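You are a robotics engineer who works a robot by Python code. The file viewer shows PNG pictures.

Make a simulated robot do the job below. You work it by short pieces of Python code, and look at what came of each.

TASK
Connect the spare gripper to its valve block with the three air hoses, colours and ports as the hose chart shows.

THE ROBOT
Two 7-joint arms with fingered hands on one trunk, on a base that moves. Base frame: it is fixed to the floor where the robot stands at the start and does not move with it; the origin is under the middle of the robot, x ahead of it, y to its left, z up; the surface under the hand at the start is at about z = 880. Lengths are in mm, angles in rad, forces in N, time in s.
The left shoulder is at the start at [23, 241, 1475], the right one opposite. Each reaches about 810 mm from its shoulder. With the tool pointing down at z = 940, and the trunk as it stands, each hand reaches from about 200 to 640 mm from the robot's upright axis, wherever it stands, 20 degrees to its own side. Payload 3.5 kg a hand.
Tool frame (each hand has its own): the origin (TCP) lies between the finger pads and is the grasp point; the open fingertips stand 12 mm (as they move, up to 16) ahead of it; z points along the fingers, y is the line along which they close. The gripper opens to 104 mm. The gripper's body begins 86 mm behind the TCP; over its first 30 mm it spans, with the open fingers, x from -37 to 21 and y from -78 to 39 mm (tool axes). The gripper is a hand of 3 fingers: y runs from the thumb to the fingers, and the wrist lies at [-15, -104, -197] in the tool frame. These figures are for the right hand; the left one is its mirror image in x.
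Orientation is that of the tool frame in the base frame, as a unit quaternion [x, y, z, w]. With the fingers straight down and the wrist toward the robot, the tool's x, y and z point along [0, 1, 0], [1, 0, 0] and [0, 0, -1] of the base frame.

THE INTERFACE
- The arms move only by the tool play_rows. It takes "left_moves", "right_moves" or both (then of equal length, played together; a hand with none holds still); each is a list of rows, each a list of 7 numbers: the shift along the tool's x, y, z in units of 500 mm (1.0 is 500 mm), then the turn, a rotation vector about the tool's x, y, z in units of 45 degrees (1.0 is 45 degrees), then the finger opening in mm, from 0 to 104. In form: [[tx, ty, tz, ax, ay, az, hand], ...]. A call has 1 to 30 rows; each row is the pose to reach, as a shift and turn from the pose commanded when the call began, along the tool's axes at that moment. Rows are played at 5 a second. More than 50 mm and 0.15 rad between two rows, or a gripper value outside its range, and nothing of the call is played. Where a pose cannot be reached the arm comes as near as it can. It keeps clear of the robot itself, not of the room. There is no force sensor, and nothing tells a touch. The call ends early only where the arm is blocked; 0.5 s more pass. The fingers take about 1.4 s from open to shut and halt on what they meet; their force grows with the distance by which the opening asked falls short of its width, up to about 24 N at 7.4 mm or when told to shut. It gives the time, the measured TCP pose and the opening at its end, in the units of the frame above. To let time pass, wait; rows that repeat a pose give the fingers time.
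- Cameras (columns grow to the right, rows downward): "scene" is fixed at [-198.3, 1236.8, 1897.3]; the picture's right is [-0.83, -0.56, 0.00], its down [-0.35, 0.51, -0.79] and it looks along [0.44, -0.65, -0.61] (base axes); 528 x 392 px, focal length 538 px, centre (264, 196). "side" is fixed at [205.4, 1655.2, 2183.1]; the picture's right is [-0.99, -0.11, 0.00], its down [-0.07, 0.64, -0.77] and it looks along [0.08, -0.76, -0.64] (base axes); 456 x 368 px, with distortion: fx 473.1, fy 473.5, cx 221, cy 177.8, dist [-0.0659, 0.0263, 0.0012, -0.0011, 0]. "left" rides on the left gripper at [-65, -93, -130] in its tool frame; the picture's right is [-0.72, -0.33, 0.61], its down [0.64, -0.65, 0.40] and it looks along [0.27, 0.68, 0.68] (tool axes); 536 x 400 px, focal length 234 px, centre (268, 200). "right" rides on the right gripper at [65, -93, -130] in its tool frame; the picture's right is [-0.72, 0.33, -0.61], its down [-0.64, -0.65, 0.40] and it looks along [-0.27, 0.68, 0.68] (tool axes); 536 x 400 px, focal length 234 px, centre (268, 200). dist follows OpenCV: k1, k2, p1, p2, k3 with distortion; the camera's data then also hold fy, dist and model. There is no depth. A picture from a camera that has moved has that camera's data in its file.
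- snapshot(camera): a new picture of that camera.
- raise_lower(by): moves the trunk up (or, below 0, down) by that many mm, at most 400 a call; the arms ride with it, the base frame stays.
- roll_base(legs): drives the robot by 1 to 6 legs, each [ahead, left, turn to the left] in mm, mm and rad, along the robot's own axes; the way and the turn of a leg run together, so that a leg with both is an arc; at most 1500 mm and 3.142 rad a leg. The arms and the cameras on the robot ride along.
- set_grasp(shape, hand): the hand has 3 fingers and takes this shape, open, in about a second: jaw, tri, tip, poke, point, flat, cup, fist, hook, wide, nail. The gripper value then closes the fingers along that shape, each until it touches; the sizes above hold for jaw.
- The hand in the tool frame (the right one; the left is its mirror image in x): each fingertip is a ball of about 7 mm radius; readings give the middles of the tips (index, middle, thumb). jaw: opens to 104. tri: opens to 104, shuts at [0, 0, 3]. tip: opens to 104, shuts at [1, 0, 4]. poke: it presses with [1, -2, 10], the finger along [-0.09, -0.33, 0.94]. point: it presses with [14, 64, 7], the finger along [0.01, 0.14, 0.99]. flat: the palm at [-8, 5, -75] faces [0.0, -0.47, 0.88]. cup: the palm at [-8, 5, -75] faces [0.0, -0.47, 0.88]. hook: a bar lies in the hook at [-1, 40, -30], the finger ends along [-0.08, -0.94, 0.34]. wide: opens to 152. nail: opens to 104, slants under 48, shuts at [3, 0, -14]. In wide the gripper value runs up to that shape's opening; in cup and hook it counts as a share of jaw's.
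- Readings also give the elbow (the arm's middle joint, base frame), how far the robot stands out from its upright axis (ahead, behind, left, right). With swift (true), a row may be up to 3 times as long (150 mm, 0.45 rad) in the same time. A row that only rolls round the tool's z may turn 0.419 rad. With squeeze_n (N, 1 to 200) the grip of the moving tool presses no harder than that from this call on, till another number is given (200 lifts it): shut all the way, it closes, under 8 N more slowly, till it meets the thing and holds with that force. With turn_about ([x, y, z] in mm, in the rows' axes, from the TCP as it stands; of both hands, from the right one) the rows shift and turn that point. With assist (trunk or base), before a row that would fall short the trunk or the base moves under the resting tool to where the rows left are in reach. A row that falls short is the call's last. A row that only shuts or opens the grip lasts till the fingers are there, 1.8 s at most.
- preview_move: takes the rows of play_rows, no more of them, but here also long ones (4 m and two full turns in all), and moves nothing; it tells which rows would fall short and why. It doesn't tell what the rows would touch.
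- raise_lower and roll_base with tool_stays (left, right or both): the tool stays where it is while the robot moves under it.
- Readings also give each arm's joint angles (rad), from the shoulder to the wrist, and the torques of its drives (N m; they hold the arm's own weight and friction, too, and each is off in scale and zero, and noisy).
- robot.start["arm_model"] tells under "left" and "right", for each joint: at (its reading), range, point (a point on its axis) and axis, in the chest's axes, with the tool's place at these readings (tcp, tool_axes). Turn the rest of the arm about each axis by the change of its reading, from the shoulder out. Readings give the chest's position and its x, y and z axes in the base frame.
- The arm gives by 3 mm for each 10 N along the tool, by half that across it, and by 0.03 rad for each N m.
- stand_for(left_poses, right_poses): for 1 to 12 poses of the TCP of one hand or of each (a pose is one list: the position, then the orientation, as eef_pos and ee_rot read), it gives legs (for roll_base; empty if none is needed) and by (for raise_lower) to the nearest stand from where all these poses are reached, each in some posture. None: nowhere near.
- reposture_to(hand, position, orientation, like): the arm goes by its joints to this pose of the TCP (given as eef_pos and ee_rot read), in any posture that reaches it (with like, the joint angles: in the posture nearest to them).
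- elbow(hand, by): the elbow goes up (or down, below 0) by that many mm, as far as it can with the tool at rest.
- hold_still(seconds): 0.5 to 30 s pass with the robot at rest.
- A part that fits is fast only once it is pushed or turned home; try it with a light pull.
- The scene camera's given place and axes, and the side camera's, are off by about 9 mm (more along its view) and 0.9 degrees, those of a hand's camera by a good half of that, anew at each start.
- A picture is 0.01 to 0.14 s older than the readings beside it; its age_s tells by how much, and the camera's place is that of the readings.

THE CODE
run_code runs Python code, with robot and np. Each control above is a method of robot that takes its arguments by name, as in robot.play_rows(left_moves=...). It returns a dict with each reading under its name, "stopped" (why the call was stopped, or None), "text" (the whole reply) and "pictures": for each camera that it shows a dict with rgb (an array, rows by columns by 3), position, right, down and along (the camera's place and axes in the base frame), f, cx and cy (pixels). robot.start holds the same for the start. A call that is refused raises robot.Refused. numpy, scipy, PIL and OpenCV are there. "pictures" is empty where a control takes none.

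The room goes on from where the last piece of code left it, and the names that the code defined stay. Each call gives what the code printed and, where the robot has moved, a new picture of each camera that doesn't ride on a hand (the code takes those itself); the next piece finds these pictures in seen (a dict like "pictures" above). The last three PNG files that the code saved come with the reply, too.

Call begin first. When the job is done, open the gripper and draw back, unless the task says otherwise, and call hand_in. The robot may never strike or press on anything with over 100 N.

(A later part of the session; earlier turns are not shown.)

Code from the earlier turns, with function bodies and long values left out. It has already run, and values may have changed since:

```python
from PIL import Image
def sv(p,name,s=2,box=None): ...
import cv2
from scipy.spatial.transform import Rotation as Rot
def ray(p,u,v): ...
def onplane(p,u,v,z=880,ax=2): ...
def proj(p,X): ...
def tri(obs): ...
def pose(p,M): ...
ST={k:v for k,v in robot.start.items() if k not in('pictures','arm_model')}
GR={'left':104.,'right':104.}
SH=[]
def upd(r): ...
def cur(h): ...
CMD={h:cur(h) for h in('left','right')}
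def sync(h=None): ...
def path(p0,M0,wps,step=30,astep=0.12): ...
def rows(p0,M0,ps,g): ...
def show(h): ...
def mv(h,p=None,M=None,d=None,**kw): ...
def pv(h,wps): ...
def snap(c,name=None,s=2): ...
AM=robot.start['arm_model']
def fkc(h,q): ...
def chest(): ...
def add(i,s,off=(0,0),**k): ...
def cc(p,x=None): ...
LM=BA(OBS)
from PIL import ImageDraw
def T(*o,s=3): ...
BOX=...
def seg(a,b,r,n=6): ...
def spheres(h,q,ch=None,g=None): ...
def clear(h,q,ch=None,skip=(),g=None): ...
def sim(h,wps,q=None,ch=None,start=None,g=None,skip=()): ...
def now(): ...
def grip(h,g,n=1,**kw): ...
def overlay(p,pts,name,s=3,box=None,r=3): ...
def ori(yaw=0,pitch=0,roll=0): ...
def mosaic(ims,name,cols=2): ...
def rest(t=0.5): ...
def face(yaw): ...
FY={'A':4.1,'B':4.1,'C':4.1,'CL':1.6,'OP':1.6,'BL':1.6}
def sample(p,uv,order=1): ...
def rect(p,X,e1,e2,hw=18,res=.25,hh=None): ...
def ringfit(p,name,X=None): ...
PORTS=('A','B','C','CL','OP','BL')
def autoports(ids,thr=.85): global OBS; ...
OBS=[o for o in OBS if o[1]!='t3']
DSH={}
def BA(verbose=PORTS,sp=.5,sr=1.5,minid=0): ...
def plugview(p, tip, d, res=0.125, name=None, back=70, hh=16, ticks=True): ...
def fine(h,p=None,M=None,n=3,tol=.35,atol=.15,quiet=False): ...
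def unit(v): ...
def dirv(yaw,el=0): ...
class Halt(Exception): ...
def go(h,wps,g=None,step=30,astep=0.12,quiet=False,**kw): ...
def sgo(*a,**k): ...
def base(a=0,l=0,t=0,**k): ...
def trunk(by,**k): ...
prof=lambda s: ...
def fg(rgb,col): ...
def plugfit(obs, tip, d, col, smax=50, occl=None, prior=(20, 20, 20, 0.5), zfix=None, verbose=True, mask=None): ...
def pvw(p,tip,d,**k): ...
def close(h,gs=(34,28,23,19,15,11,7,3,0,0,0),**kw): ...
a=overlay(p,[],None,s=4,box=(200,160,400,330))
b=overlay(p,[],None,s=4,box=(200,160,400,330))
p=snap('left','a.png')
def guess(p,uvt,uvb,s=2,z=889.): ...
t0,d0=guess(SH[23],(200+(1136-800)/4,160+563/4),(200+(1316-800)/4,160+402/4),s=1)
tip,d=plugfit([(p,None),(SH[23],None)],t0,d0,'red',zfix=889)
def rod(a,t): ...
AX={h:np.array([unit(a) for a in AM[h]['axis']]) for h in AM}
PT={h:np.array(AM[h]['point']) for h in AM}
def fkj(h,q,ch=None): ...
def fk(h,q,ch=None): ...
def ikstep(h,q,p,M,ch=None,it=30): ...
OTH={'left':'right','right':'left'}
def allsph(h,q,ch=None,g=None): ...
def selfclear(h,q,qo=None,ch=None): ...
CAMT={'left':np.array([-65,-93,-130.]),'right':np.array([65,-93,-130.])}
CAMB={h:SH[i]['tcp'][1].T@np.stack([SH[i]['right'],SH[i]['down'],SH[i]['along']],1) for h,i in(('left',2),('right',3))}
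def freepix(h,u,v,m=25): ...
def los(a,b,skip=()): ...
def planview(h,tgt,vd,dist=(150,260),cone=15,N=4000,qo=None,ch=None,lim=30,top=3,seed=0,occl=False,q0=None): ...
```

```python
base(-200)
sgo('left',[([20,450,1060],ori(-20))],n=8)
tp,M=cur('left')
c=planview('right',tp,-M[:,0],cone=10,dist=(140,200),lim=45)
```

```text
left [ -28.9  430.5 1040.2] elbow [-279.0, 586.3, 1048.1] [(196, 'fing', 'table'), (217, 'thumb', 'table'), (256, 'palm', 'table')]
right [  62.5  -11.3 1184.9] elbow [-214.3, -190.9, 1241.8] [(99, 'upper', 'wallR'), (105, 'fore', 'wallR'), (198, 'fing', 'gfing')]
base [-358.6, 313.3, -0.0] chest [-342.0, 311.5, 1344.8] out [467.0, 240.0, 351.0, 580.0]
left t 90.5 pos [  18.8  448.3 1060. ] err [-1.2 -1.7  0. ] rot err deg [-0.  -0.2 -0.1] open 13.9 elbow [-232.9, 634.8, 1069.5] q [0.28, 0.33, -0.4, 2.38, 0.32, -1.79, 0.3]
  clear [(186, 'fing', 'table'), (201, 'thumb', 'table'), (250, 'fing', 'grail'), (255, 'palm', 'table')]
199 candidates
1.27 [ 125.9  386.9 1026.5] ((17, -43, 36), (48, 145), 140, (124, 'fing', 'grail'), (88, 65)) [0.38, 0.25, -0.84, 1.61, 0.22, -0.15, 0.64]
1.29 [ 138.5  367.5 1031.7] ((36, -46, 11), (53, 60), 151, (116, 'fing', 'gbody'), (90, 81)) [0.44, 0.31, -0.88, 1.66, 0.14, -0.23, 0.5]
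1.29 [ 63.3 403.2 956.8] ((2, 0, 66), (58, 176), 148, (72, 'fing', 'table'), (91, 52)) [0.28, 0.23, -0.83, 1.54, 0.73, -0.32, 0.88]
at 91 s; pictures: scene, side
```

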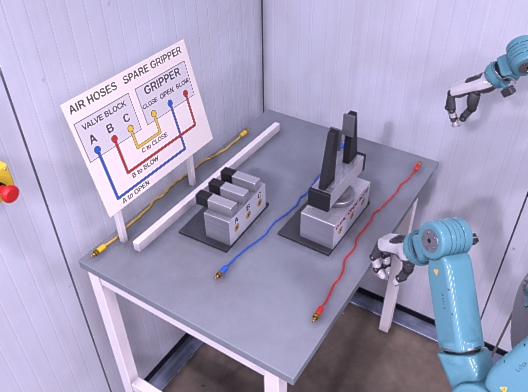

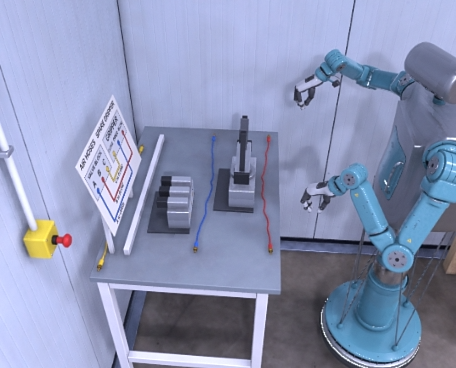

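```python
sim('right',[c[0]]);sgo('right',[c[0]],n=6);rest();p=snap('right','a.png',2)
def toolview(p,h,ax=(1,2),ctr=(0,0,-30),hw=60,hh=50,res=.16,fr=None):
    tp,M=fr or cur(h);X=tp+M@np.array(ctr,float)
    im=Image.fromarray(rect(p,X,M[:,ax[0]],M[:,ax[1]],hw=hw,hh=hh,res=res)[0].astype('uint8'));dr=ImageDraw.Draw(im)
    for a in range(int((ctr[ax[0]]-hw)//10*10),int(ctr[ax[0]]+hw)+1,10):
        for b in range(int((ctr[ax[1]]-hh)//10*10),int(ctr[ax[1]]+hh)+1,10):
            u,v=(a-ctr[ax[0]]+hw)/res,(b-ctr[ax[1]]+hh)/res;dr.ellipse([u-1,v-1,u+1,v+1],fill='lime')
            if a==0 or b==0: dr.text((u+2,v),str(a or b),fill='yellow')
    for t in ST[h+'_fingertips']:
        u,v=(t[ax[0]]-ctr[ax[0]]+hw)/res,(t[ax[1]]-ctr[ax[1]]+hh)/res;r=7/res;dr.ellipse([u-r,v-r,u+r,v+r],outline='red')
    return im
a=toolview(p,'left')
sgo('left',[([30,450,1060],ori(-110))],n=6);rest();p=snap('right');b=toolview(p,'left',(0,2),(0,25,-70),hw=80,hh=100,res=.3)
mosaic([a,b],'b.png')
```

```text
sim right ikerr 0.0 q [0.37, 0.25, -0.83, 1.61, 0.28, -0.15, 0.57] elbow [-208.6   17.2 1069.9] [(103, 'upper', 'wallR'), (109, 'fore', 'wallR'), (120, 'fing', 'grail'), (122, 'fing', 'gbody'), (127, 'thumb', 'table')]
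right t 95.9 pos [ 125.   386.7 1026.9] err [-0.9 -0.2  0.4] rot err deg [-0.1  0.1  0.1] open 0.0 elbow [-209.8, 21.1, 1069.9] q [0.37, 0.24, -0.82, 1.61, 0.3, -0.16, 0.56]
  clear [(124, 'fing', 'grail'), (129, 'palm', 'grail'), (129, 'thumb', 'table'), (132, 'fing', 'gbody')]
shot 25 right
left t 100.8 pos [  29.   449.2 1060.4] err [-1.  -0.8  0.4] rot err deg [ 0.1 -0.1 -0.5] open 13.9 elbow [-136.7, 686.6, 1149.0] q [0.72, 0.52, -0.57, 1.77, 1.45, -1.76, -1.05]
  clear [(186, 'fing', 'table'), (186, 'thumb', 'table'), (250, 'fing', 'gbody'), (254, 'fing', 'grail')]
shot 26 right
at 101 s; pictures: scene, side, a.png, b.png
```

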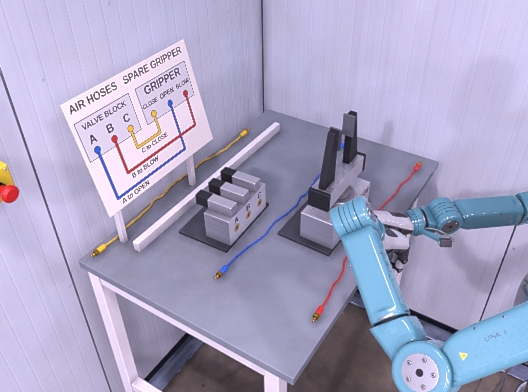

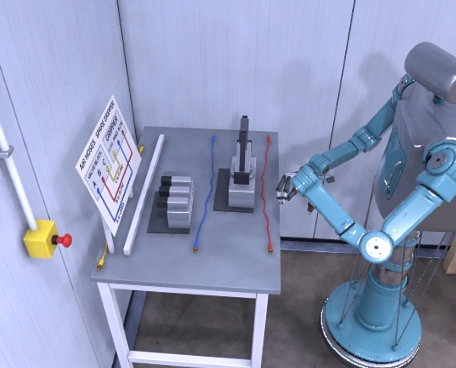

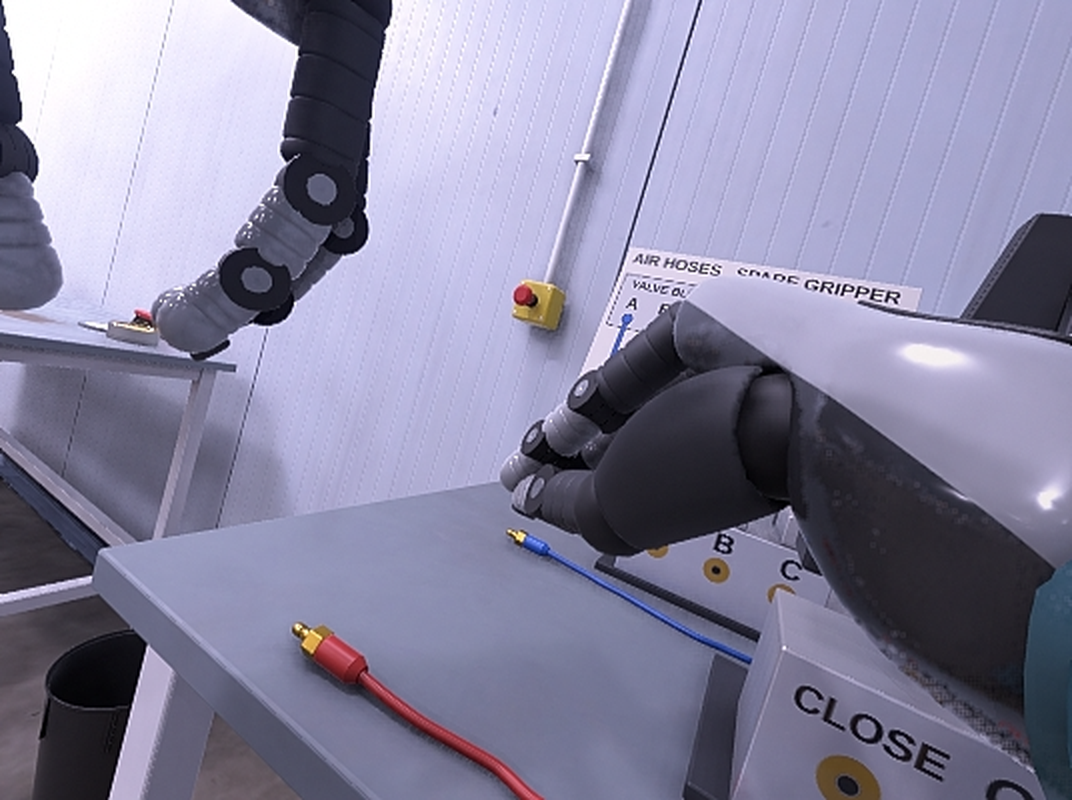

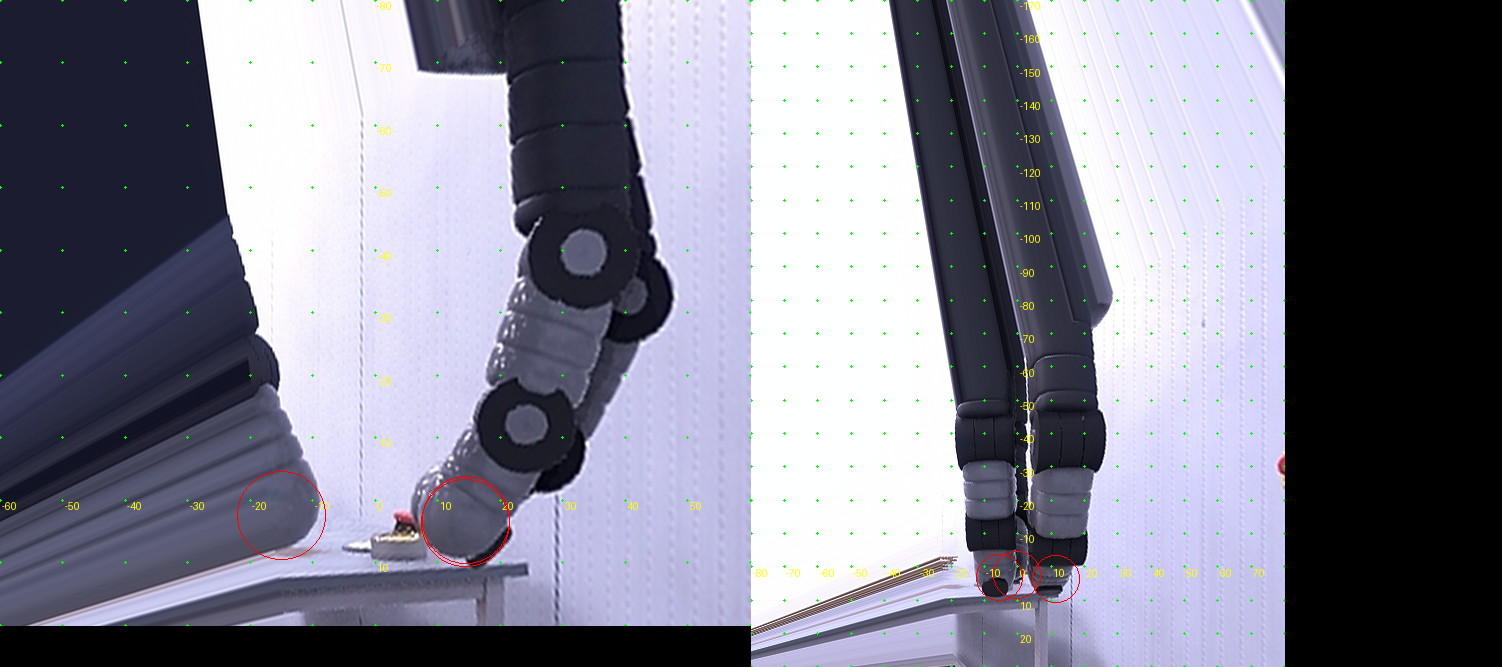

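```python
sgo('left',[([20,560,1060],ori(-20))],n=8)
ims=[]
for w in [([120,250,1000],ori(20,-25,10)),([140,130,990],ori(0,-10,0)),([150,80,1000],ori(35,0,0)),([150,60,980],ori(60,-25,-15)),([120,140,1020],ori(-20,-10,25))]:
    sgo('right',[w],n=6);rest();p=snap('right');ims.append(overlay(p,{k:LM[k] for k in PORTS},None,s=1))
mosaic(ims,'a.png',3)
```

```text
left t 105.6 pos [  20.6  559.7 1061. ] err [ 0.6 -0.3  1. ] rot err deg [-0.2  0.1  0. ] open 13.9 elbow [-271.9, 755.3, 1125.3] q [0.14, 0.75, -0.13, 2.37, 0.72, -1.52, 0.31]
  clear [(184, 'fing', 'table'), (200, 'thumb', 'table'), (254, 'palm', 'table'), (325, 'fing', 'grail')]
right t 107.3 pos [118.9 249.3 999.3] err [-1.1 -0.7 -0.7] rot err deg [ 0.   0.1 -0.2] open 0.0 elbow [-234.6, -40.0, 1077.7] q [0.29, 0.44, -0.68, 1.96, 0.16, -0.8, 0.57]
  clear [(98, 'fing', 'gbody'), (101, 'thumb', 'table'), (105, 'fing', 'table'), (114, 'thumb', 'gbody')]
shot 27 right
right t 109.5 pos [139.2 130.7 990. ] err [-0.8  0.7  0. ] rot err deg [ 0.1  0.2 -0.2] open 0.0 elbow [-210.8, -44.1, 1086.0] q [0.36, 0.43, -0.55, 1.95, 0.07, -1.3, 0.66]
  clear [(80, 'fing', 'gbody'), (88, 'fing', 'grail'), (93, 'thumb', 'table'), (94, 'thumb', 'gbody')]
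shot 28 right
right t 112.3 pos [ 149.9   79.4 1000.8] err [-0.1 -0.6  0.8] rot err deg [0.2 0.  0.1] open 0.0 elbow [-175.5, -112.9, 1150.7] q [0.59, 0.69, -0.56, 1.69, 0.93, -1.16, -0.1]
  clear [(64, 'fing', 'grail'), (66, 'fing', 'gbody'), (70, 'palm', 'grail'), (80, 'fing', 'gfing')]
shot 29 right
right t 115.0 pos [150.2  58.7 981.7] err [ 0.2 -1.3  1.7] rot err deg [ 0.4 -0.1 -0.2] open 0.0 elbow [-245.1, -134.7, 1137.4] q [0.3, 0.78, -0.39, 1.59, 1.62, -0.67, -1.2]
  clear [(63, 'fing', 'gbody'), (78, 'thumb', 'gbody'), (82, 'thumb', 'table'), (84, 'fing', 'grail')]
shot 30 right
right t 120.0 pos [ 120.2  140.4 1021. ] err [0.2 0.4 1. ] rot err deg [-0.1 -0.   0. ] open 0.0 elbow [-277.8, 16.7, 1050.2] q [0.11, 0.21, -0.23, 2.12, 0.04, -1.23, 0.79]
  clear [(106, 'fing', 'gbody'), (114, 'fing', 'grail'), (118, 'thumb', 'gbody'), (122, 'fing', 'table')]
shot 31 right
at 121 s; pictures: scene, side, a.png
```

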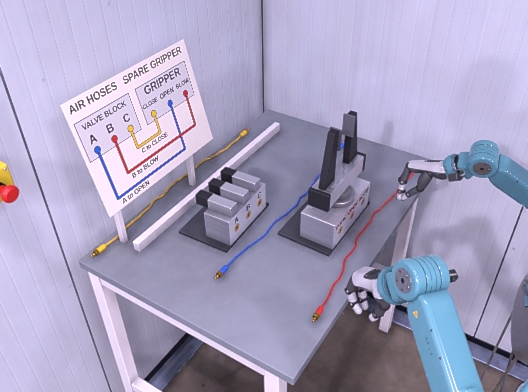

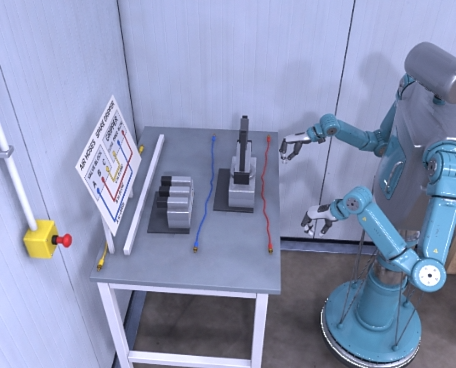

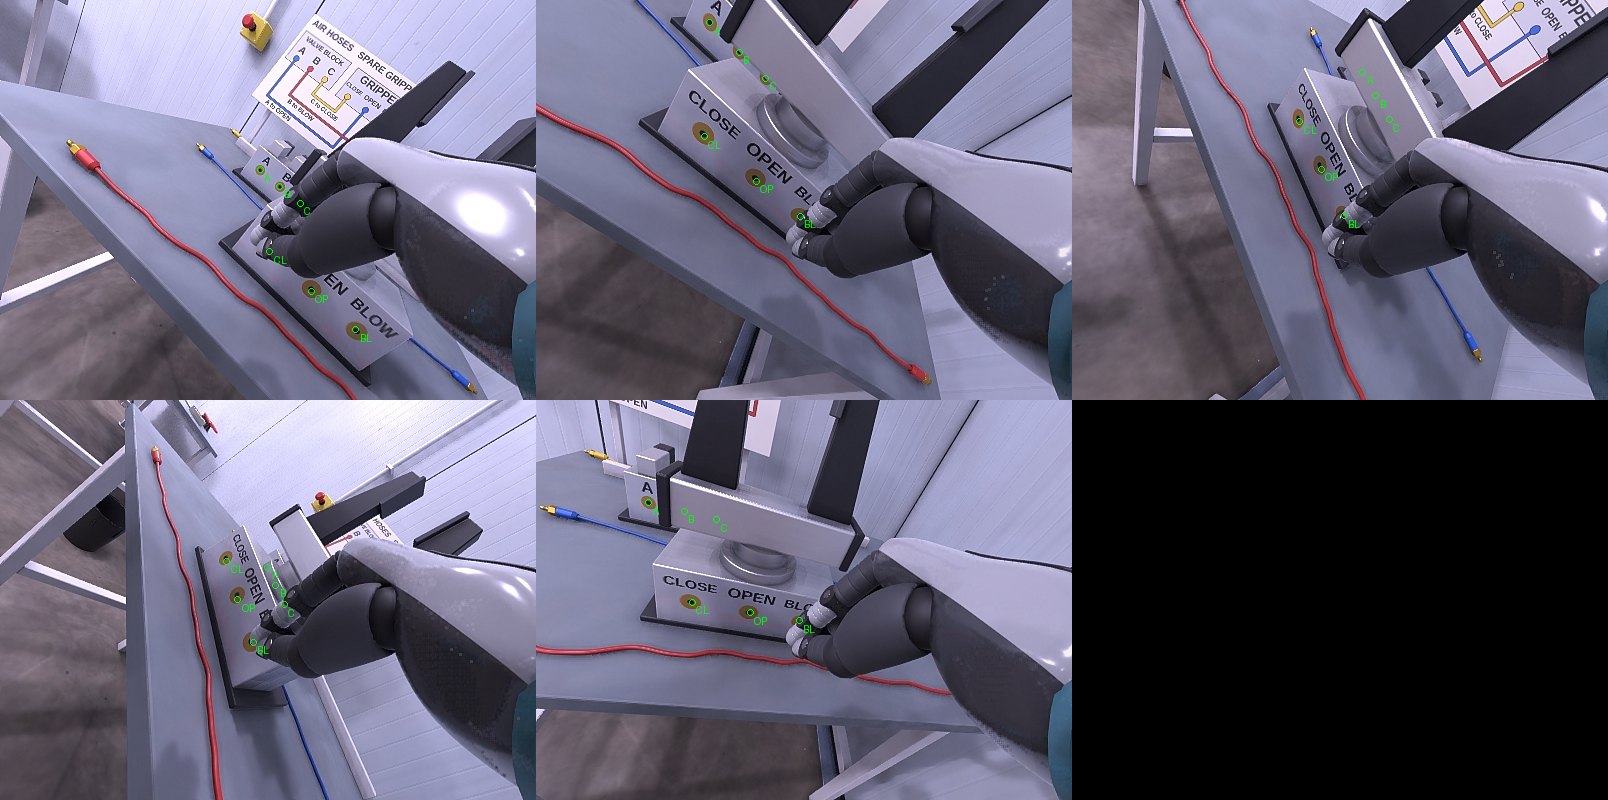

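```python
ims=[]
for w in [([150,40,990],ori(10,-25,0)),([160,20,990],ori(35,-10,-15))]:
    sgo('right',[w],n=6);rest();p=snap('right');ims.append(overlay(p,{k:LM[k] for k in PORTS},None,s=1.5))
mosaic(ims,'a.png',2)
autoports([18,19,20,24,25,26,27,28,29,30,31,32,33],thr=.93)
print([(o[0],o[1]) for o in OBS if o[0]>17])
add(27,1,dA=(296,59),dB=(310,69),dC=(324,79),dCL=(347,97),dOP=(365,111),estop=(247,21))
add(25,2,dA=(626,319),estop=(522,295))
BA(sp=.75,sr=2.5)
for i in DSH:print(i,SH[i]['cam'],DSH[i])
```

```text
right t 122.9 pos [150.1  40.4 991.6] err [0.1 0.4 1.6] rot err deg [-0.1 -0.1  0.2] open 0.0 elbow [-285.0, -100.9, 1098.7] q [0.1, 0.64, -0.27, 1.92, 0.31, -0.7, 0.37]
  clear [(73, 'fing', 'gbody'), (86, 'thumb', 'gbody'), (91, 'thumb', 'table'), (93, 'fing', 'grail')]
shot 32 right
right t 125.1 pos [159.3  19.2 988.8] err [-0.7 -0.8 -1.2] rot err deg [-0.   0.2  0.1] open 0.0 elbow [-227.3, -151.3, 1162.0] q [0.43, 0.87, -0.57, 1.79, 0.72, -0.8, -0.07]
  clear [(74, 'fing', 'gbody'), (80, 'fing', 'grail'), (88, 'thumb', 'gbody'), (91, 'palm', 'grail')]
shot 33 right
[(18, 'A'), (18, 'B'), (18, 'C'), (19, 'A'), (19, 'B'), (20, 'A'), (24, 'A'), (25, 'B'), (26, 'B'), (27, 'A'), (27, 'B'), (27, 'OP'), (27, 'BL'), (28, 'A'), (28, 'CL'), (28, 'OP'), (29, 'CL'), (29, 'OP'), (31, 'A'), (31, 'CL'), (31, 'OP'), (32, 'CL'), (32, 'OP'), (32, 'BL'), (33, 'BL')]
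chi 0.6476432302145261 [(0, 't1', array([-0.8, -3.6]))]
scene [  6.9  -1.6   1.8 -16.1  -6.5  10.5] [3.9 3.6 2.5 3.4 3.6 3. ]
side [ 4.8 -0.   0.1  0.6 -8.2  2.3] [4.9 4.2 3.6 3.4 3.7 3.3]
left [-0.9 -0.2  4.1  1.1 -0.9 -4.7] [0.9 0.9 0.8 1.7 1.7 1.4]
right [-3.8  1.5 -0.2 -2.   6.4 -4.8] [0.9 1.  0.8 1.9 1.8 1.5]
A [469.1 393.  929.9] [0.7 0.7 0.9]
B [473.5 333.2 930. ] [0.7 0.7 0.9]
BL [237.1 109.6 929.4] [0.8 0.7 1.1]
C [477.9 273.5 930. ] [0.7 0.7 0.9]
CL [234.1 249.8 929.8] [0.7 0.7 1. ]
OP [235.6 179.7 929.7] [0.7 0.7 1. ]
0 scene [ 0.1 -0.   0.  -0.6 -0.3  0.4]
1 side [ 0.1 -0.   0.   0.  -0.3  0.1]
2 left [ 0.1  0.5  0.4 -2.8  1.3  0.6]
3 right [-0.2 -0.   0.4 -0.4 -0.2  1.1]
4 left [-0.5 -0.   0.1 -0.9 -0.8  0.4]
5 left [ 0.  -0.4 -0.3  0.9 -0.4 -0.1]
6 right [ 0.3 -0.  -0.9  0.4 -0.8 -0.8]
9 left [-0.  -0.4  0.8 -1.1  0.6  1.3]
10 left [ 0.  -0.3  0.7  0.8  0.8 -0.2]
11 left [ 0.3  1.3 -1.  -0.2 -0.6  2.9]
12 right [-0.2 -0.   0.1 -1.1 -0.9 -0.4]
13 left [ 0.  -0.1  0.2 -0.5  0.9 -2.1]
14 left [ 0.2  0.2 -0.7 -0.4 -0.9 -0. ]
15 left [ 0.3 -0.1 -0.5  1.4  0.8 -1.1]
16 left [-0.2 -0.3  0.4  1.1 -0.6 -0.7]
17 left [-0.1  0.3 -0.   0.4  0.5 -0.8]
18 left [ 0.2 -0.4  0.1  0.4  0.   0.1]
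19 left [-0.3 -0.  -0.   0.1 -1.2 -0.6]
20 left [-0.4 -0.2 -0.2  1.2 -1.5 -0.9]
24 left [ 0.3  0.1  0.1 -0.7  1.1  0.8]
25 right [ 0.1 -0.3  0.3  0.7  1.  -0.1]
26 right [ 0.1 -0.2  0.   0.9  0.6 -0.6]
27 right [-0.3  0.2 -0.5  2.8 -0.2  0.2]
28 right [ 0.2  0.5 -0.4 -0.3 -0.8 -0.3]
29 right [ 0.4 -0.   0.2 -0.4  1.6 -0.1]
31 right [-0.3 -0.9  0.4  0.2  0.5 -0.6]
32 right [-0.3  0.4  0.2 -1.9 -0.3  1. ]
33 right [ 0.1  0.3  0.1 -1.   0.3 -0.1]
at 126 s; pictures: scene, side, a.png
```

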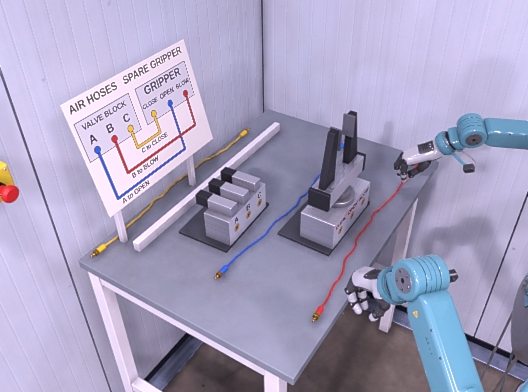

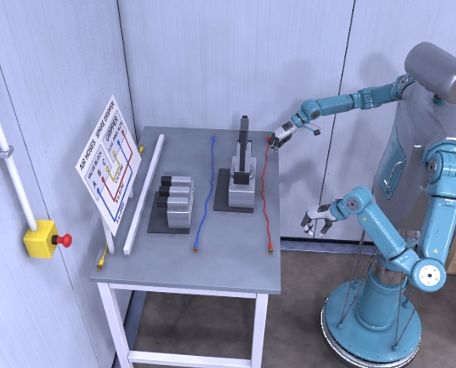

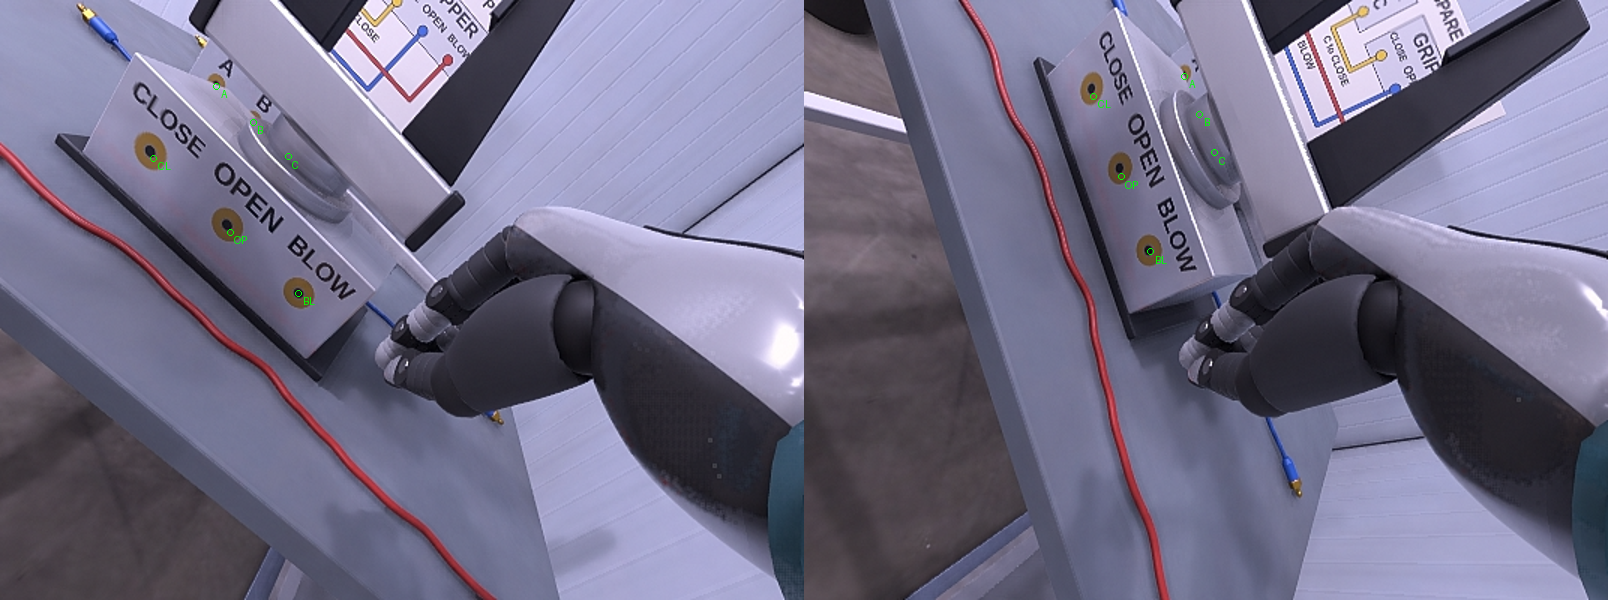

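```python
FY.update(CL=1.25,OP=1.25,BL=1.25,A=4.2,B=4.2,C=4.2)
ZP=887.4
sgo('right',[([80,60,1080],ori(10,-10,0))],n=8)
base(80)
grip('left',36,n=3)
sgo('left',[([185,520,940],ori(0,0,0))],n=8);rest();p=snap('left')
tip,d=plugfit([(p,None),(SH[24],None)],tip,d,'red',zfix=ZP)
mosaic([pvw(p,tip,d),pvw(SH[24],tip,d)],'b.png')
def wrench(h,dt):
    a,B,pts,ax=fkj(h,ST[h+'_joint angles']);J=np.vstack([np.cross(ax,a-pts).T/1000])
    return -np.linalg.lstsq(J.T,np.array(dt),rcond=None)[0]   # force on the hand
def tq(h): return np.array(ST[h+'_joint torques'])
def descend(h,zs,fmax=2.5):
    t0=None
    for z in zs:
        p=CMD[h][0].copy();p[2]=z;mv(h,p,quiet=True,step=5)
        if t0 is None:t0=tq(h)
        F=wrench(h,tq(h)-t0);print(z,ST[h+'_eef_pos'],'F',F)
        if F[2]>fmax:return z
G=tip-38*d;yaw=np.degrees(np.arctan2(d[1],d[0]));Mg=ori(yaw-90,2,0);print(Mg[:,1])
sgo('left',[([G[0],G[1],920],Mg),([G[0],G[1],900],Mg)],n=8,step=10)
descend('left',[896,894,893,892,891,890,889])
```

```text
right t 127.4 pos [  80.7   59.4 1080.6] err [ 0.7 -0.6  0.6] rot err deg [-0.3 -0.  -0.1] open 0.0 elbow [-244.7, -151.4, 1161.1] q [0.31, 0.88, -0.36, 2.31, 0.55, -1.32, 0.62]
  clear [(134, 'upper', 'wallR'), (140, 'fore', 'wallR'), (159, 'fing', 'grail'), (165, 'fing', 'gfing')]
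left [  99.9  559.5 1060.2] elbow [-195.3, 751.2, 1125.8] [(164, 'fing', 'table'), (168, 'thumb', 'table'), (238, 'palm', 'table')]
right [ 159.1   60.2 1081.3] elbow [-166.6, -154.9, 1162.1] [(83, 'fing', 'grail'), (90, 'fing', 'gfing'), (96, 'thumb', 'grail')]
base [-277.5, 309.5, -0.003] chest [-264.3, 311.2, 1344.3] out [479.0, 240.0, 518.0, 543.0]
left opening 34.1 [[-6.1, 24.7, 3.5], [10.8, 24.9, 3.4], [0.1, -26.3, 2.9]]
left t 131.9 pos [184.5 519.8 940.1] err [-0.5 -0.2  0.1] rot err deg [ 0.2  0.2 -0. ] open 34.1 elbow [-160.2, 657.9, 1074.2] q [0.24, 0.41, -0.41, 1.9, 0.16, -1.33, 0.51]
  clear [(43, 'fing', 'table'), (44, 'thumb', 'table'), (118, 'palm', 'table'), (164, 'cam', 'table')]
shot 34 left
tip [158.47, 522.17, 887.4] dir [-0.079, 0.997, 0.0] yaw 94.5 el 0.0 rms 0.098
[ 1.   0.1 -0. ]
left t 134.3 pos [161.3 484.1 901.3] err [-0.2 -0.2  1.3] rot err deg [ 0.2 -0.1  0.1] open 34.1 elbow [-179.8, 628.0, 1057.9] q [0.18, 0.3, -0.48, 1.85, -0.02, -1.32, 0.63]
  clear [(3, 'fing', 'table'), (5, 'thumb', 'table'), (77, 'palm', 'table'), (130, 'wrist', 'table')]
896 [161.1, 486.4, 896.1] F [-0. -0. -0.]
894 [162.2, 486.1, 893.8] F [ 0.9  0.1 -0.3]
893 [161.9, 485.0, 892.9] F [0.9 0.3 0.6]
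892 [162.0, 484.9, 892.8] F [0.8 0.3 1.3]
891 [163.0, 485.2, 891.6] F [1.4 0.3 1.8]
890 [162.5, 483.4, 893.0] F [ 5.6 -1.6  1.5]
889 [163.0, 483.5, 892.8] F [ 3.1 -1.7  4.1]
at 138 s; pictures: scene, side, b.png
```

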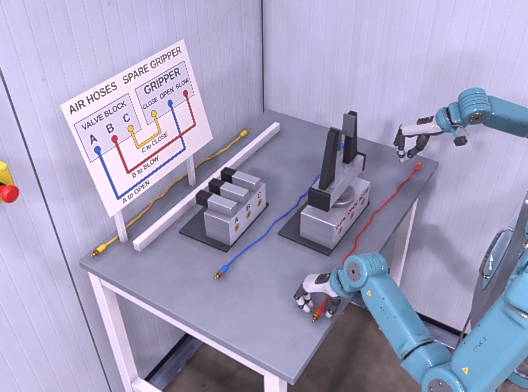

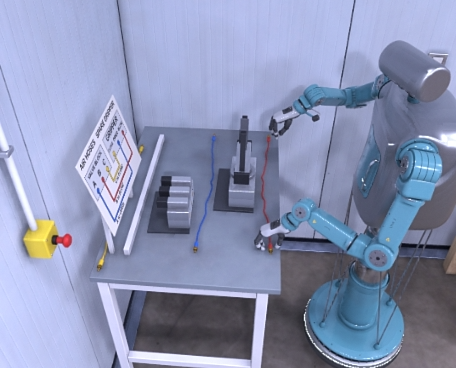

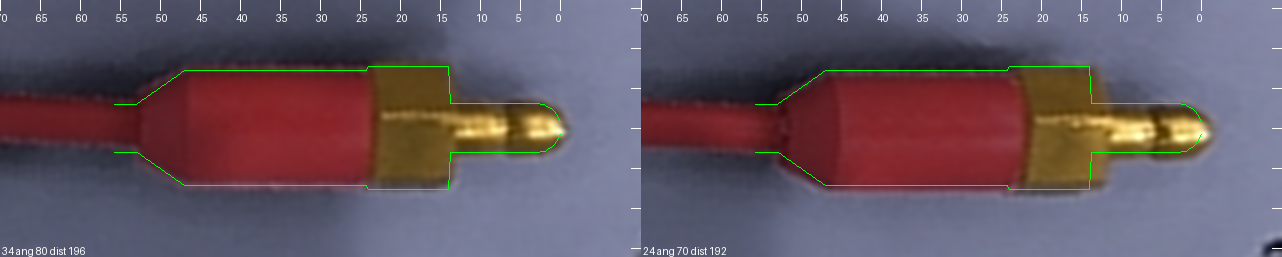

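```python
grip('left',22,n=2,squeeze_n=8)
grip('left',0,n=1,squeeze_n=8);rest();print(ST['left_opening'],ST['left_fingertips'],ST['left_eef_pos'])
p=snap('left');a=overlay(p,[],None,s=4,box=(200,160,400,330))
mv('left',d=[0,0,12],step=4);rest(1.5);print(ST['left_opening'],ST['left_fingertips'])
p=snap('left');b=overlay(p,[],None,s=4,box=(200,160,400,330));mosaic([a,b],'a.png')
```

```text
left opening 21.2 [[-5.5, 16.9, 2.7], [10.8, 16.9, 3.6], [0.3, -19.6, 3.5]]
left opening 5.3 [[-5.7, 13.1, 5.4], [11.4, 12.3, 4.9], [-0.1, -14.9, 4.8]]
10.1 [[-6.7, 12.6, 4.2], [11.0, 12.0, 4.0], [-0.4, -12.8, 3.0]] [163.3, 484.5, 891.7]
shot 35 left
left t 141.4 pos [161.4 485.4 900.6] err [-0.1  1.1 -0.4] rot err deg [ 0.3 -0.2  0.1] open 9.7 elbow [-183.1, 627.6, 1059.0] q [0.18, 0.3, -0.48, 1.85, -0.02, -1.32, 0.63]
9.6 [[-6.4, 12.1, 4.5], [11.0, 12.0, 4.0], [-0.4, -12.8, 3.0]]
shot 36 left
at 143 s; pictures: scene, side, a.png
```

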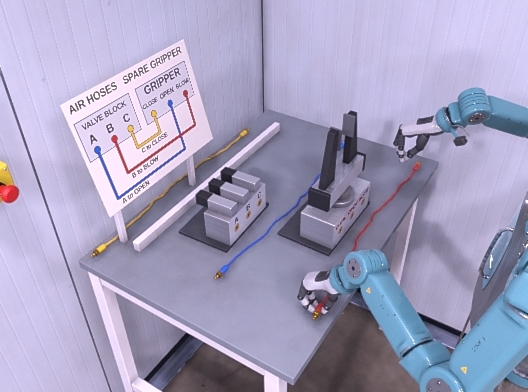

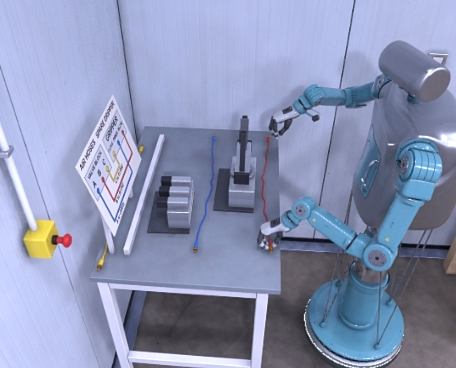

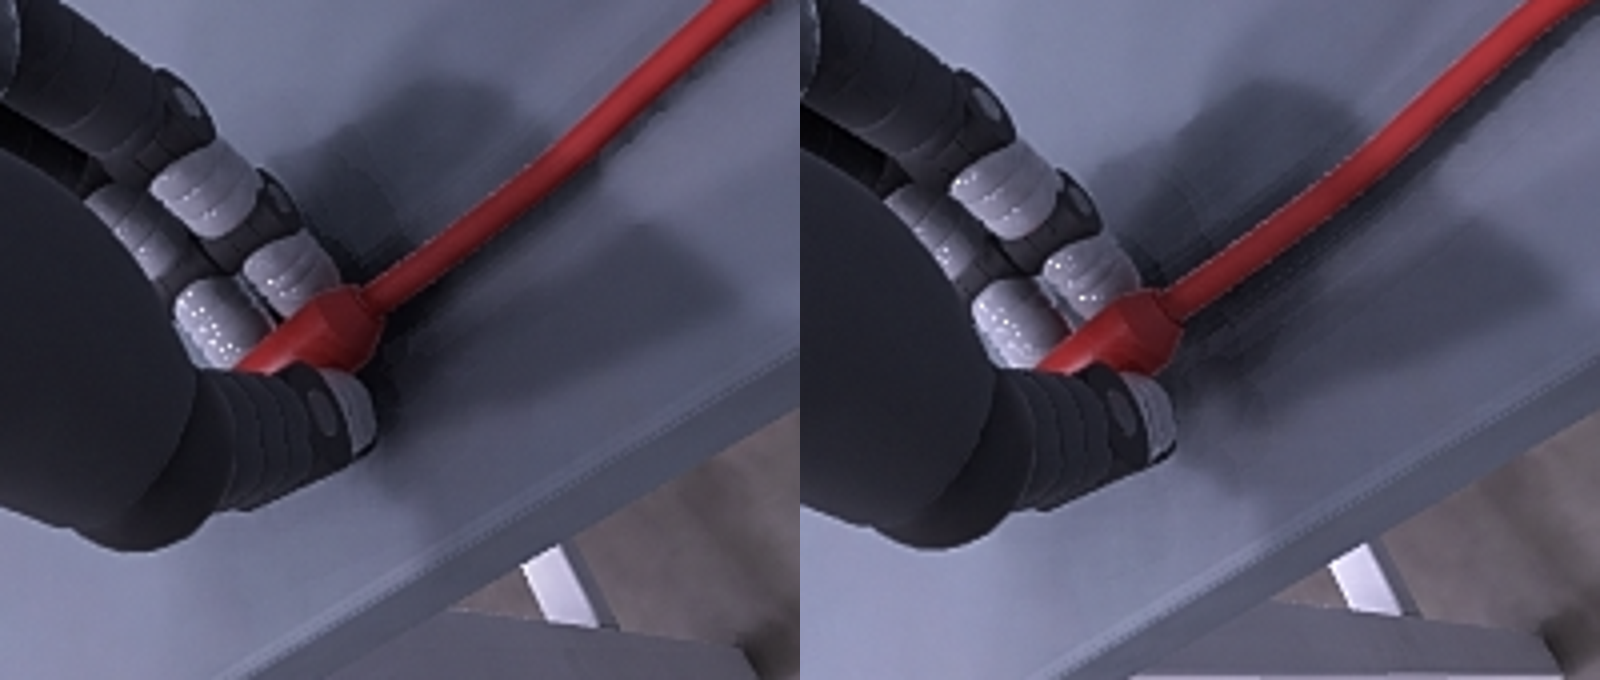

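```python
def held(h,p=None):
    p=p or snap(h);b=(240,200,340,290) if h=='left' else (196,200,296,290)
    im=overlay(p,[],None,s=5,box=b);ImageDraw.Draw(im).text((4,4),f"{p['id']} t={ST['t']} op={ST[h+'_opening']}",fill='yellow');print(ST[h+'_opening'],ST[h+'_fingertips']);return im
ims=[held('left',SH[36])]
mv('left',d=[35,-15,8],step=10);ims.append(held('left'));rest(6);ims.append(held('left'));mosaic(ims,'a.png',3)
```

```text
9.6 [[-6.4, 12.1, 4.5], [11.0, 12.0, 4.0], [-0.4, -12.8, 3.0]]
left t 145.2 pos [195.  470.5 909.4] err [-1.5  1.2  0.4] rot err deg [ 0.3 -0.2  0.1] open 9.5 elbow [-147.1, 610.9, 1063.0] q [0.29, 0.24, -0.49, 1.73, -0.02, -1.33, 0.61]
shot 37 left
9.5 [[-6.4, 12.1, 4.5], [11.0, 12.0, 4.0], [1.3, -13.3, 3.5]]
shot 38 left
8.7 [[-6.3, 13.0, 3.8], [9.8, 13.5, 5.2], [0.1, -13.4, 3.0]]
at 151 s; pictures: scene, side, a.png
```

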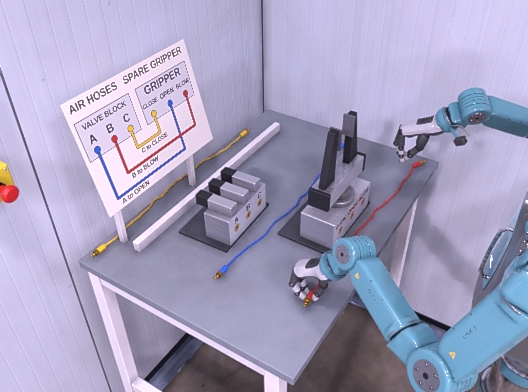

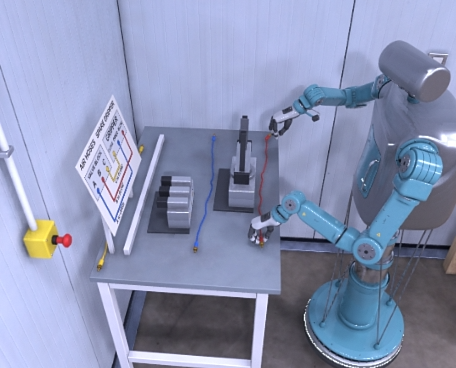

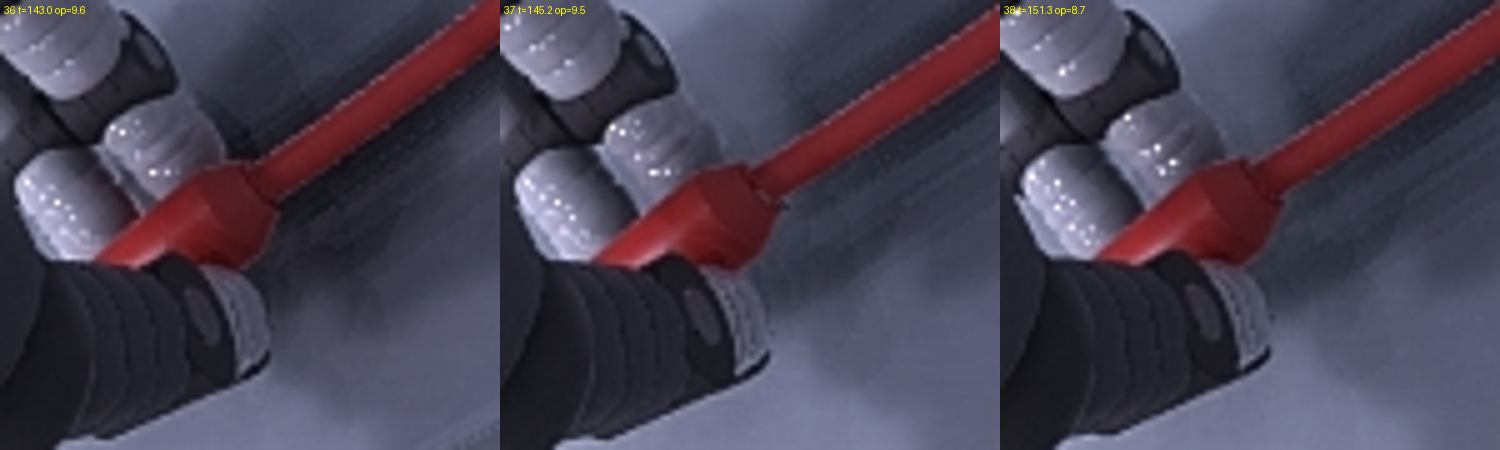

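```python
_snap=snap
def snap(c,name=None,s=2):
    p=_snap(c,name,s);p['cmd']={h:(CMD[h][0].copy(),CMD[h][1].copy()) for h in CMD};p['meas']={h:cur(h) for h in CMD};return p
def insert_pose(h,port,tipT,dT,gap,pitch=0):
    # hand pose that puts the plug (tipT,dT in tool frame) on the port's axis, tip 'gap' mm in front of the face
    n,t,up=face(FY[port]);sg=np.sign(dT[0])
    M=ori(FY[port]-90*sg,pitch,0)
    a=M@dT;rv=np.cross(a,n);M=Rot.from_rotvec(unit(rv+1e-12)*np.arcsin(np.linalg.norm(rv))).as_matrix()@M
    return LM[port]-gap*n-M@np.array(tipT),M
tipT,dT=np.array([38,0,5.]),np.array([1.,0,0])
pB,MB=insert_pose('left','B',tipT,dT,8)
c0,C0=chest()
for dx in (190,250):
    ch=(c0+[dx,0,0],C0)
    ql=sim('left',[([300,400,950],ori(-60)),(pB,MB)],ch=ch,start=(CMD['left'][0]+[dx,0,0],CMD['left'][1]),g=10)
    qr,e=ikstep('right',ST['right_joint angles'],np.array([400,-20,1100.]),ori(30),ch)
    for vd in ([-.35,-.85,.35],[-.2,-.45,.85]):
        c=planview('right',LM['B']-[6,0,0],vd,dist=(130,330),cone=20,qo=ql,ch=ch,occl=True,q0=qr,N=5000)
```

```text
sim left ikerr 0.0 q [0.9, 0.11, -0.81, 0.92, 1.19, -1.2, -1.08] elbow [ 186.9  561.6 1161.2] [(17, 'fing', 'table'), (18, 'thumb', 'table'), (20, 'fing', 'vbody'), (21, 'palm', 'valves'), (25, 'fing', 'valves')]
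25 candidates
2.41 [ 546.4  186.1 1028.1] ((76, -26, -32), (111, 92), 270, (52, 'fore', 'grail'), (113, 131)) [0.77, 0.43, -0.67, 1.19, 1.57, -0.61, -1.46]
2.48 [566.6 179.5 988. ] ((47, -32, 5), (47, 143), 262, (42, 'fore', 'grail'), (148, 109)) [0.91, 0.21, -0.42, 0.59, 1.69, -0.84, -1.4]
2.59 [500.2 165.4 972.7] ((23, -18, 23), (100, 178), 277, (34, 'cam', 'grail'), (123, 122)) [0.64, 0.42, -0.52, 1.2, 1.26, -0.74, -0.34]
10 candidates
2.62 [ 561.8  210.7 1030.5] ((26, -15, 29), (67, 283), 284, (30, 'fore', 'gfing'), (127, 112)) [0.98, 0.2, -0.48, 0.71, 1.36, -0.9, -0.51]
2.65 [ 506.4  200.6 1010.8] ((-4, 8, 42), (135, 294), 288, (32, 'fore', 'gfing'), (95, 113)) [0.71, 0.33, -0.5, 1.27, 0.9, -0.98, 0.65]
2.66 [ 511.8  253.3 1106.5] ((68, -43, 0), (65, 320), 299, (39, 'fore', 'gfing'), (90, 113)) [0.84, 0.27, -0.45, 1.06, 1.77, -1.01, -1.26]
sim left ikerr 0.0 q [0.74, 0.25, -0.85, 1.33, 1.13, -1.22, -0.85] elbow [ 211.8  604.  1128.6] [(12, 'fing', 'vbody'), (17, 'fing', 'table'), (18, 'thumb', 'table'), (21, 'palm', 'valves'), (21, 'palm', 'vbody')]
39 candidates
2.34 [ 523.5  176.2 1009.4] ((14, -38, 43), (65, 290), 283, (34, 'cam', 'grail'), (126, 100)) [0.36, 0.37, -0.27, 1.31, 1.88, -0.67, -0.94]
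2.36 [566.6 179.5 988. ] ((47, -32, 5), (47, 143), 262, (43, 'fing', 'vbody'), (148, 120)) [0.64, 0.41, -0.52, 1.15, 1.61, -0.72, -1.07]
2.37 [ 546.4  186.1 1028.1] ((76, -26, -32), (111, 92), 270, (53, 'cam', 'grail'), (113, 155)) [0.65, 0.62, -0.78, 1.53, 1.43, -0.48, -1.17]
26 candidates
2.45 [ 485.7  158.4 1015.5] ((3, 18, 14), (82, 175), 291, (41, 'fore', 'gfing'), (127, 137)) [0.81, 0.45, -0.68, 1.52, 0.8, -1.49, 0.67]
2.49 [ 561.8  210.7 1030.5] ((26, -15, 29), (67, 283), 284, (37, 'fing', 'valves'), (127, 119)) [0.74, 0.36, -0.52, 1.23, 1.24, -0.9, -0.2]
2.52 [ 511.8  253.3 1106.5] ((68, -43, 0), (65, 320), 299, (55, 'fore', 'gfing'), (90, 123)) [0.65, 0.41, -0.48, 1.45, 1.73, -0.9, -1.07]
at 151 s; pictures: none, as the robot has not moved
```

```python
w=[([215,440,945],ori(-45)),([225,420,955],ori(-100))]
sim('left',w);sgo('left',w,n=10,astep=.08);a=held('left')
tp,M=cur('left');tg=tp+M@np.array([25,0,5.])
c=planview('right',tg,M@np.array([.1,1,-.1]),dist=(120,220),cone=25,occl=True,N=5000)
a.save('a.png')
```

```text
sim left ikerr 0.0 q [0.91, 0.27, -0.75, 0.98, 1.34, -1.45, -1.37] elbow [  -5.4  613.5 1168.8] [(18, 'fing', 'table'), (18, 'thumb', 'table'), (92, 'palm', 'table'), (93, 'fing', 'gbody'), (96, 'fing', 'grail')]
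left t 157.3 pos [224.8 420.3 954.7] err [-0.2  0.3 -0.3] rot err deg [-0.  -0.1  0.1] open 10.3 elbow [-4.6, 611.9, 1166.5] q [0.9, 0.27, -0.73, 0.99, 1.32, -1.45, -1.37]
  clear [(61, 'fing', 'table'), (61, 'thumb', 'table'), (93, 'fing', 'gbody'), (95, 'fing', 'grail')]
shot 39 left
10.3 [[-6.3, 13.0, 3.8], [10.9, 11.3, 4.6], [0.3, -12.5, 3.2]]
0 candidates
at 157 s; pictures: scene, side, a.png
```

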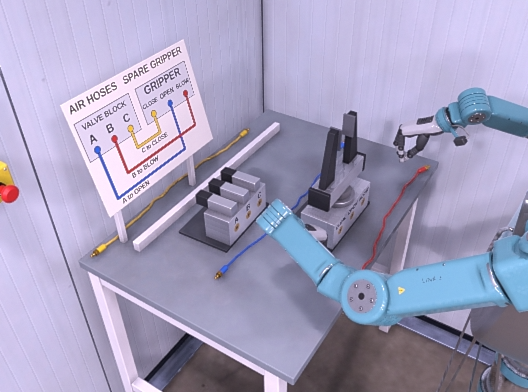

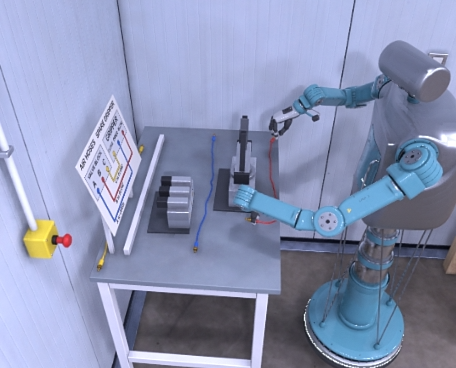

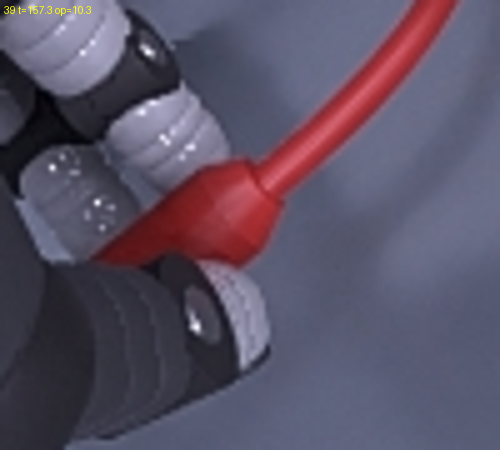

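```python
sgo('left',[([275,390,945],ori(-86))],n=10,astep=.08,step=15)
p=snap('right','a.png');sv(snap('side'),'b.png',5,(170,110,320,290))
```

```text
left t 159.3 pos [274.7 389.9 945.1] err [-0.3 -0.1  0.1] rot err deg [-0.1 -0.2  0.1] open 10.2 elbow [17.1, 569.8, 1186.8] q [1.0, 0.12, -0.71, 0.69, 1.25, -1.27, -1.29]
  clear [(50, 'fing', 'table'), (50, 'thumb', 'table'), (63, 'fing', 'gbody'), (66, 'fing', 'grail')]
shot 40 right
shot 41 side
at 160 s; pictures: scene, side, a.png, b.png
```

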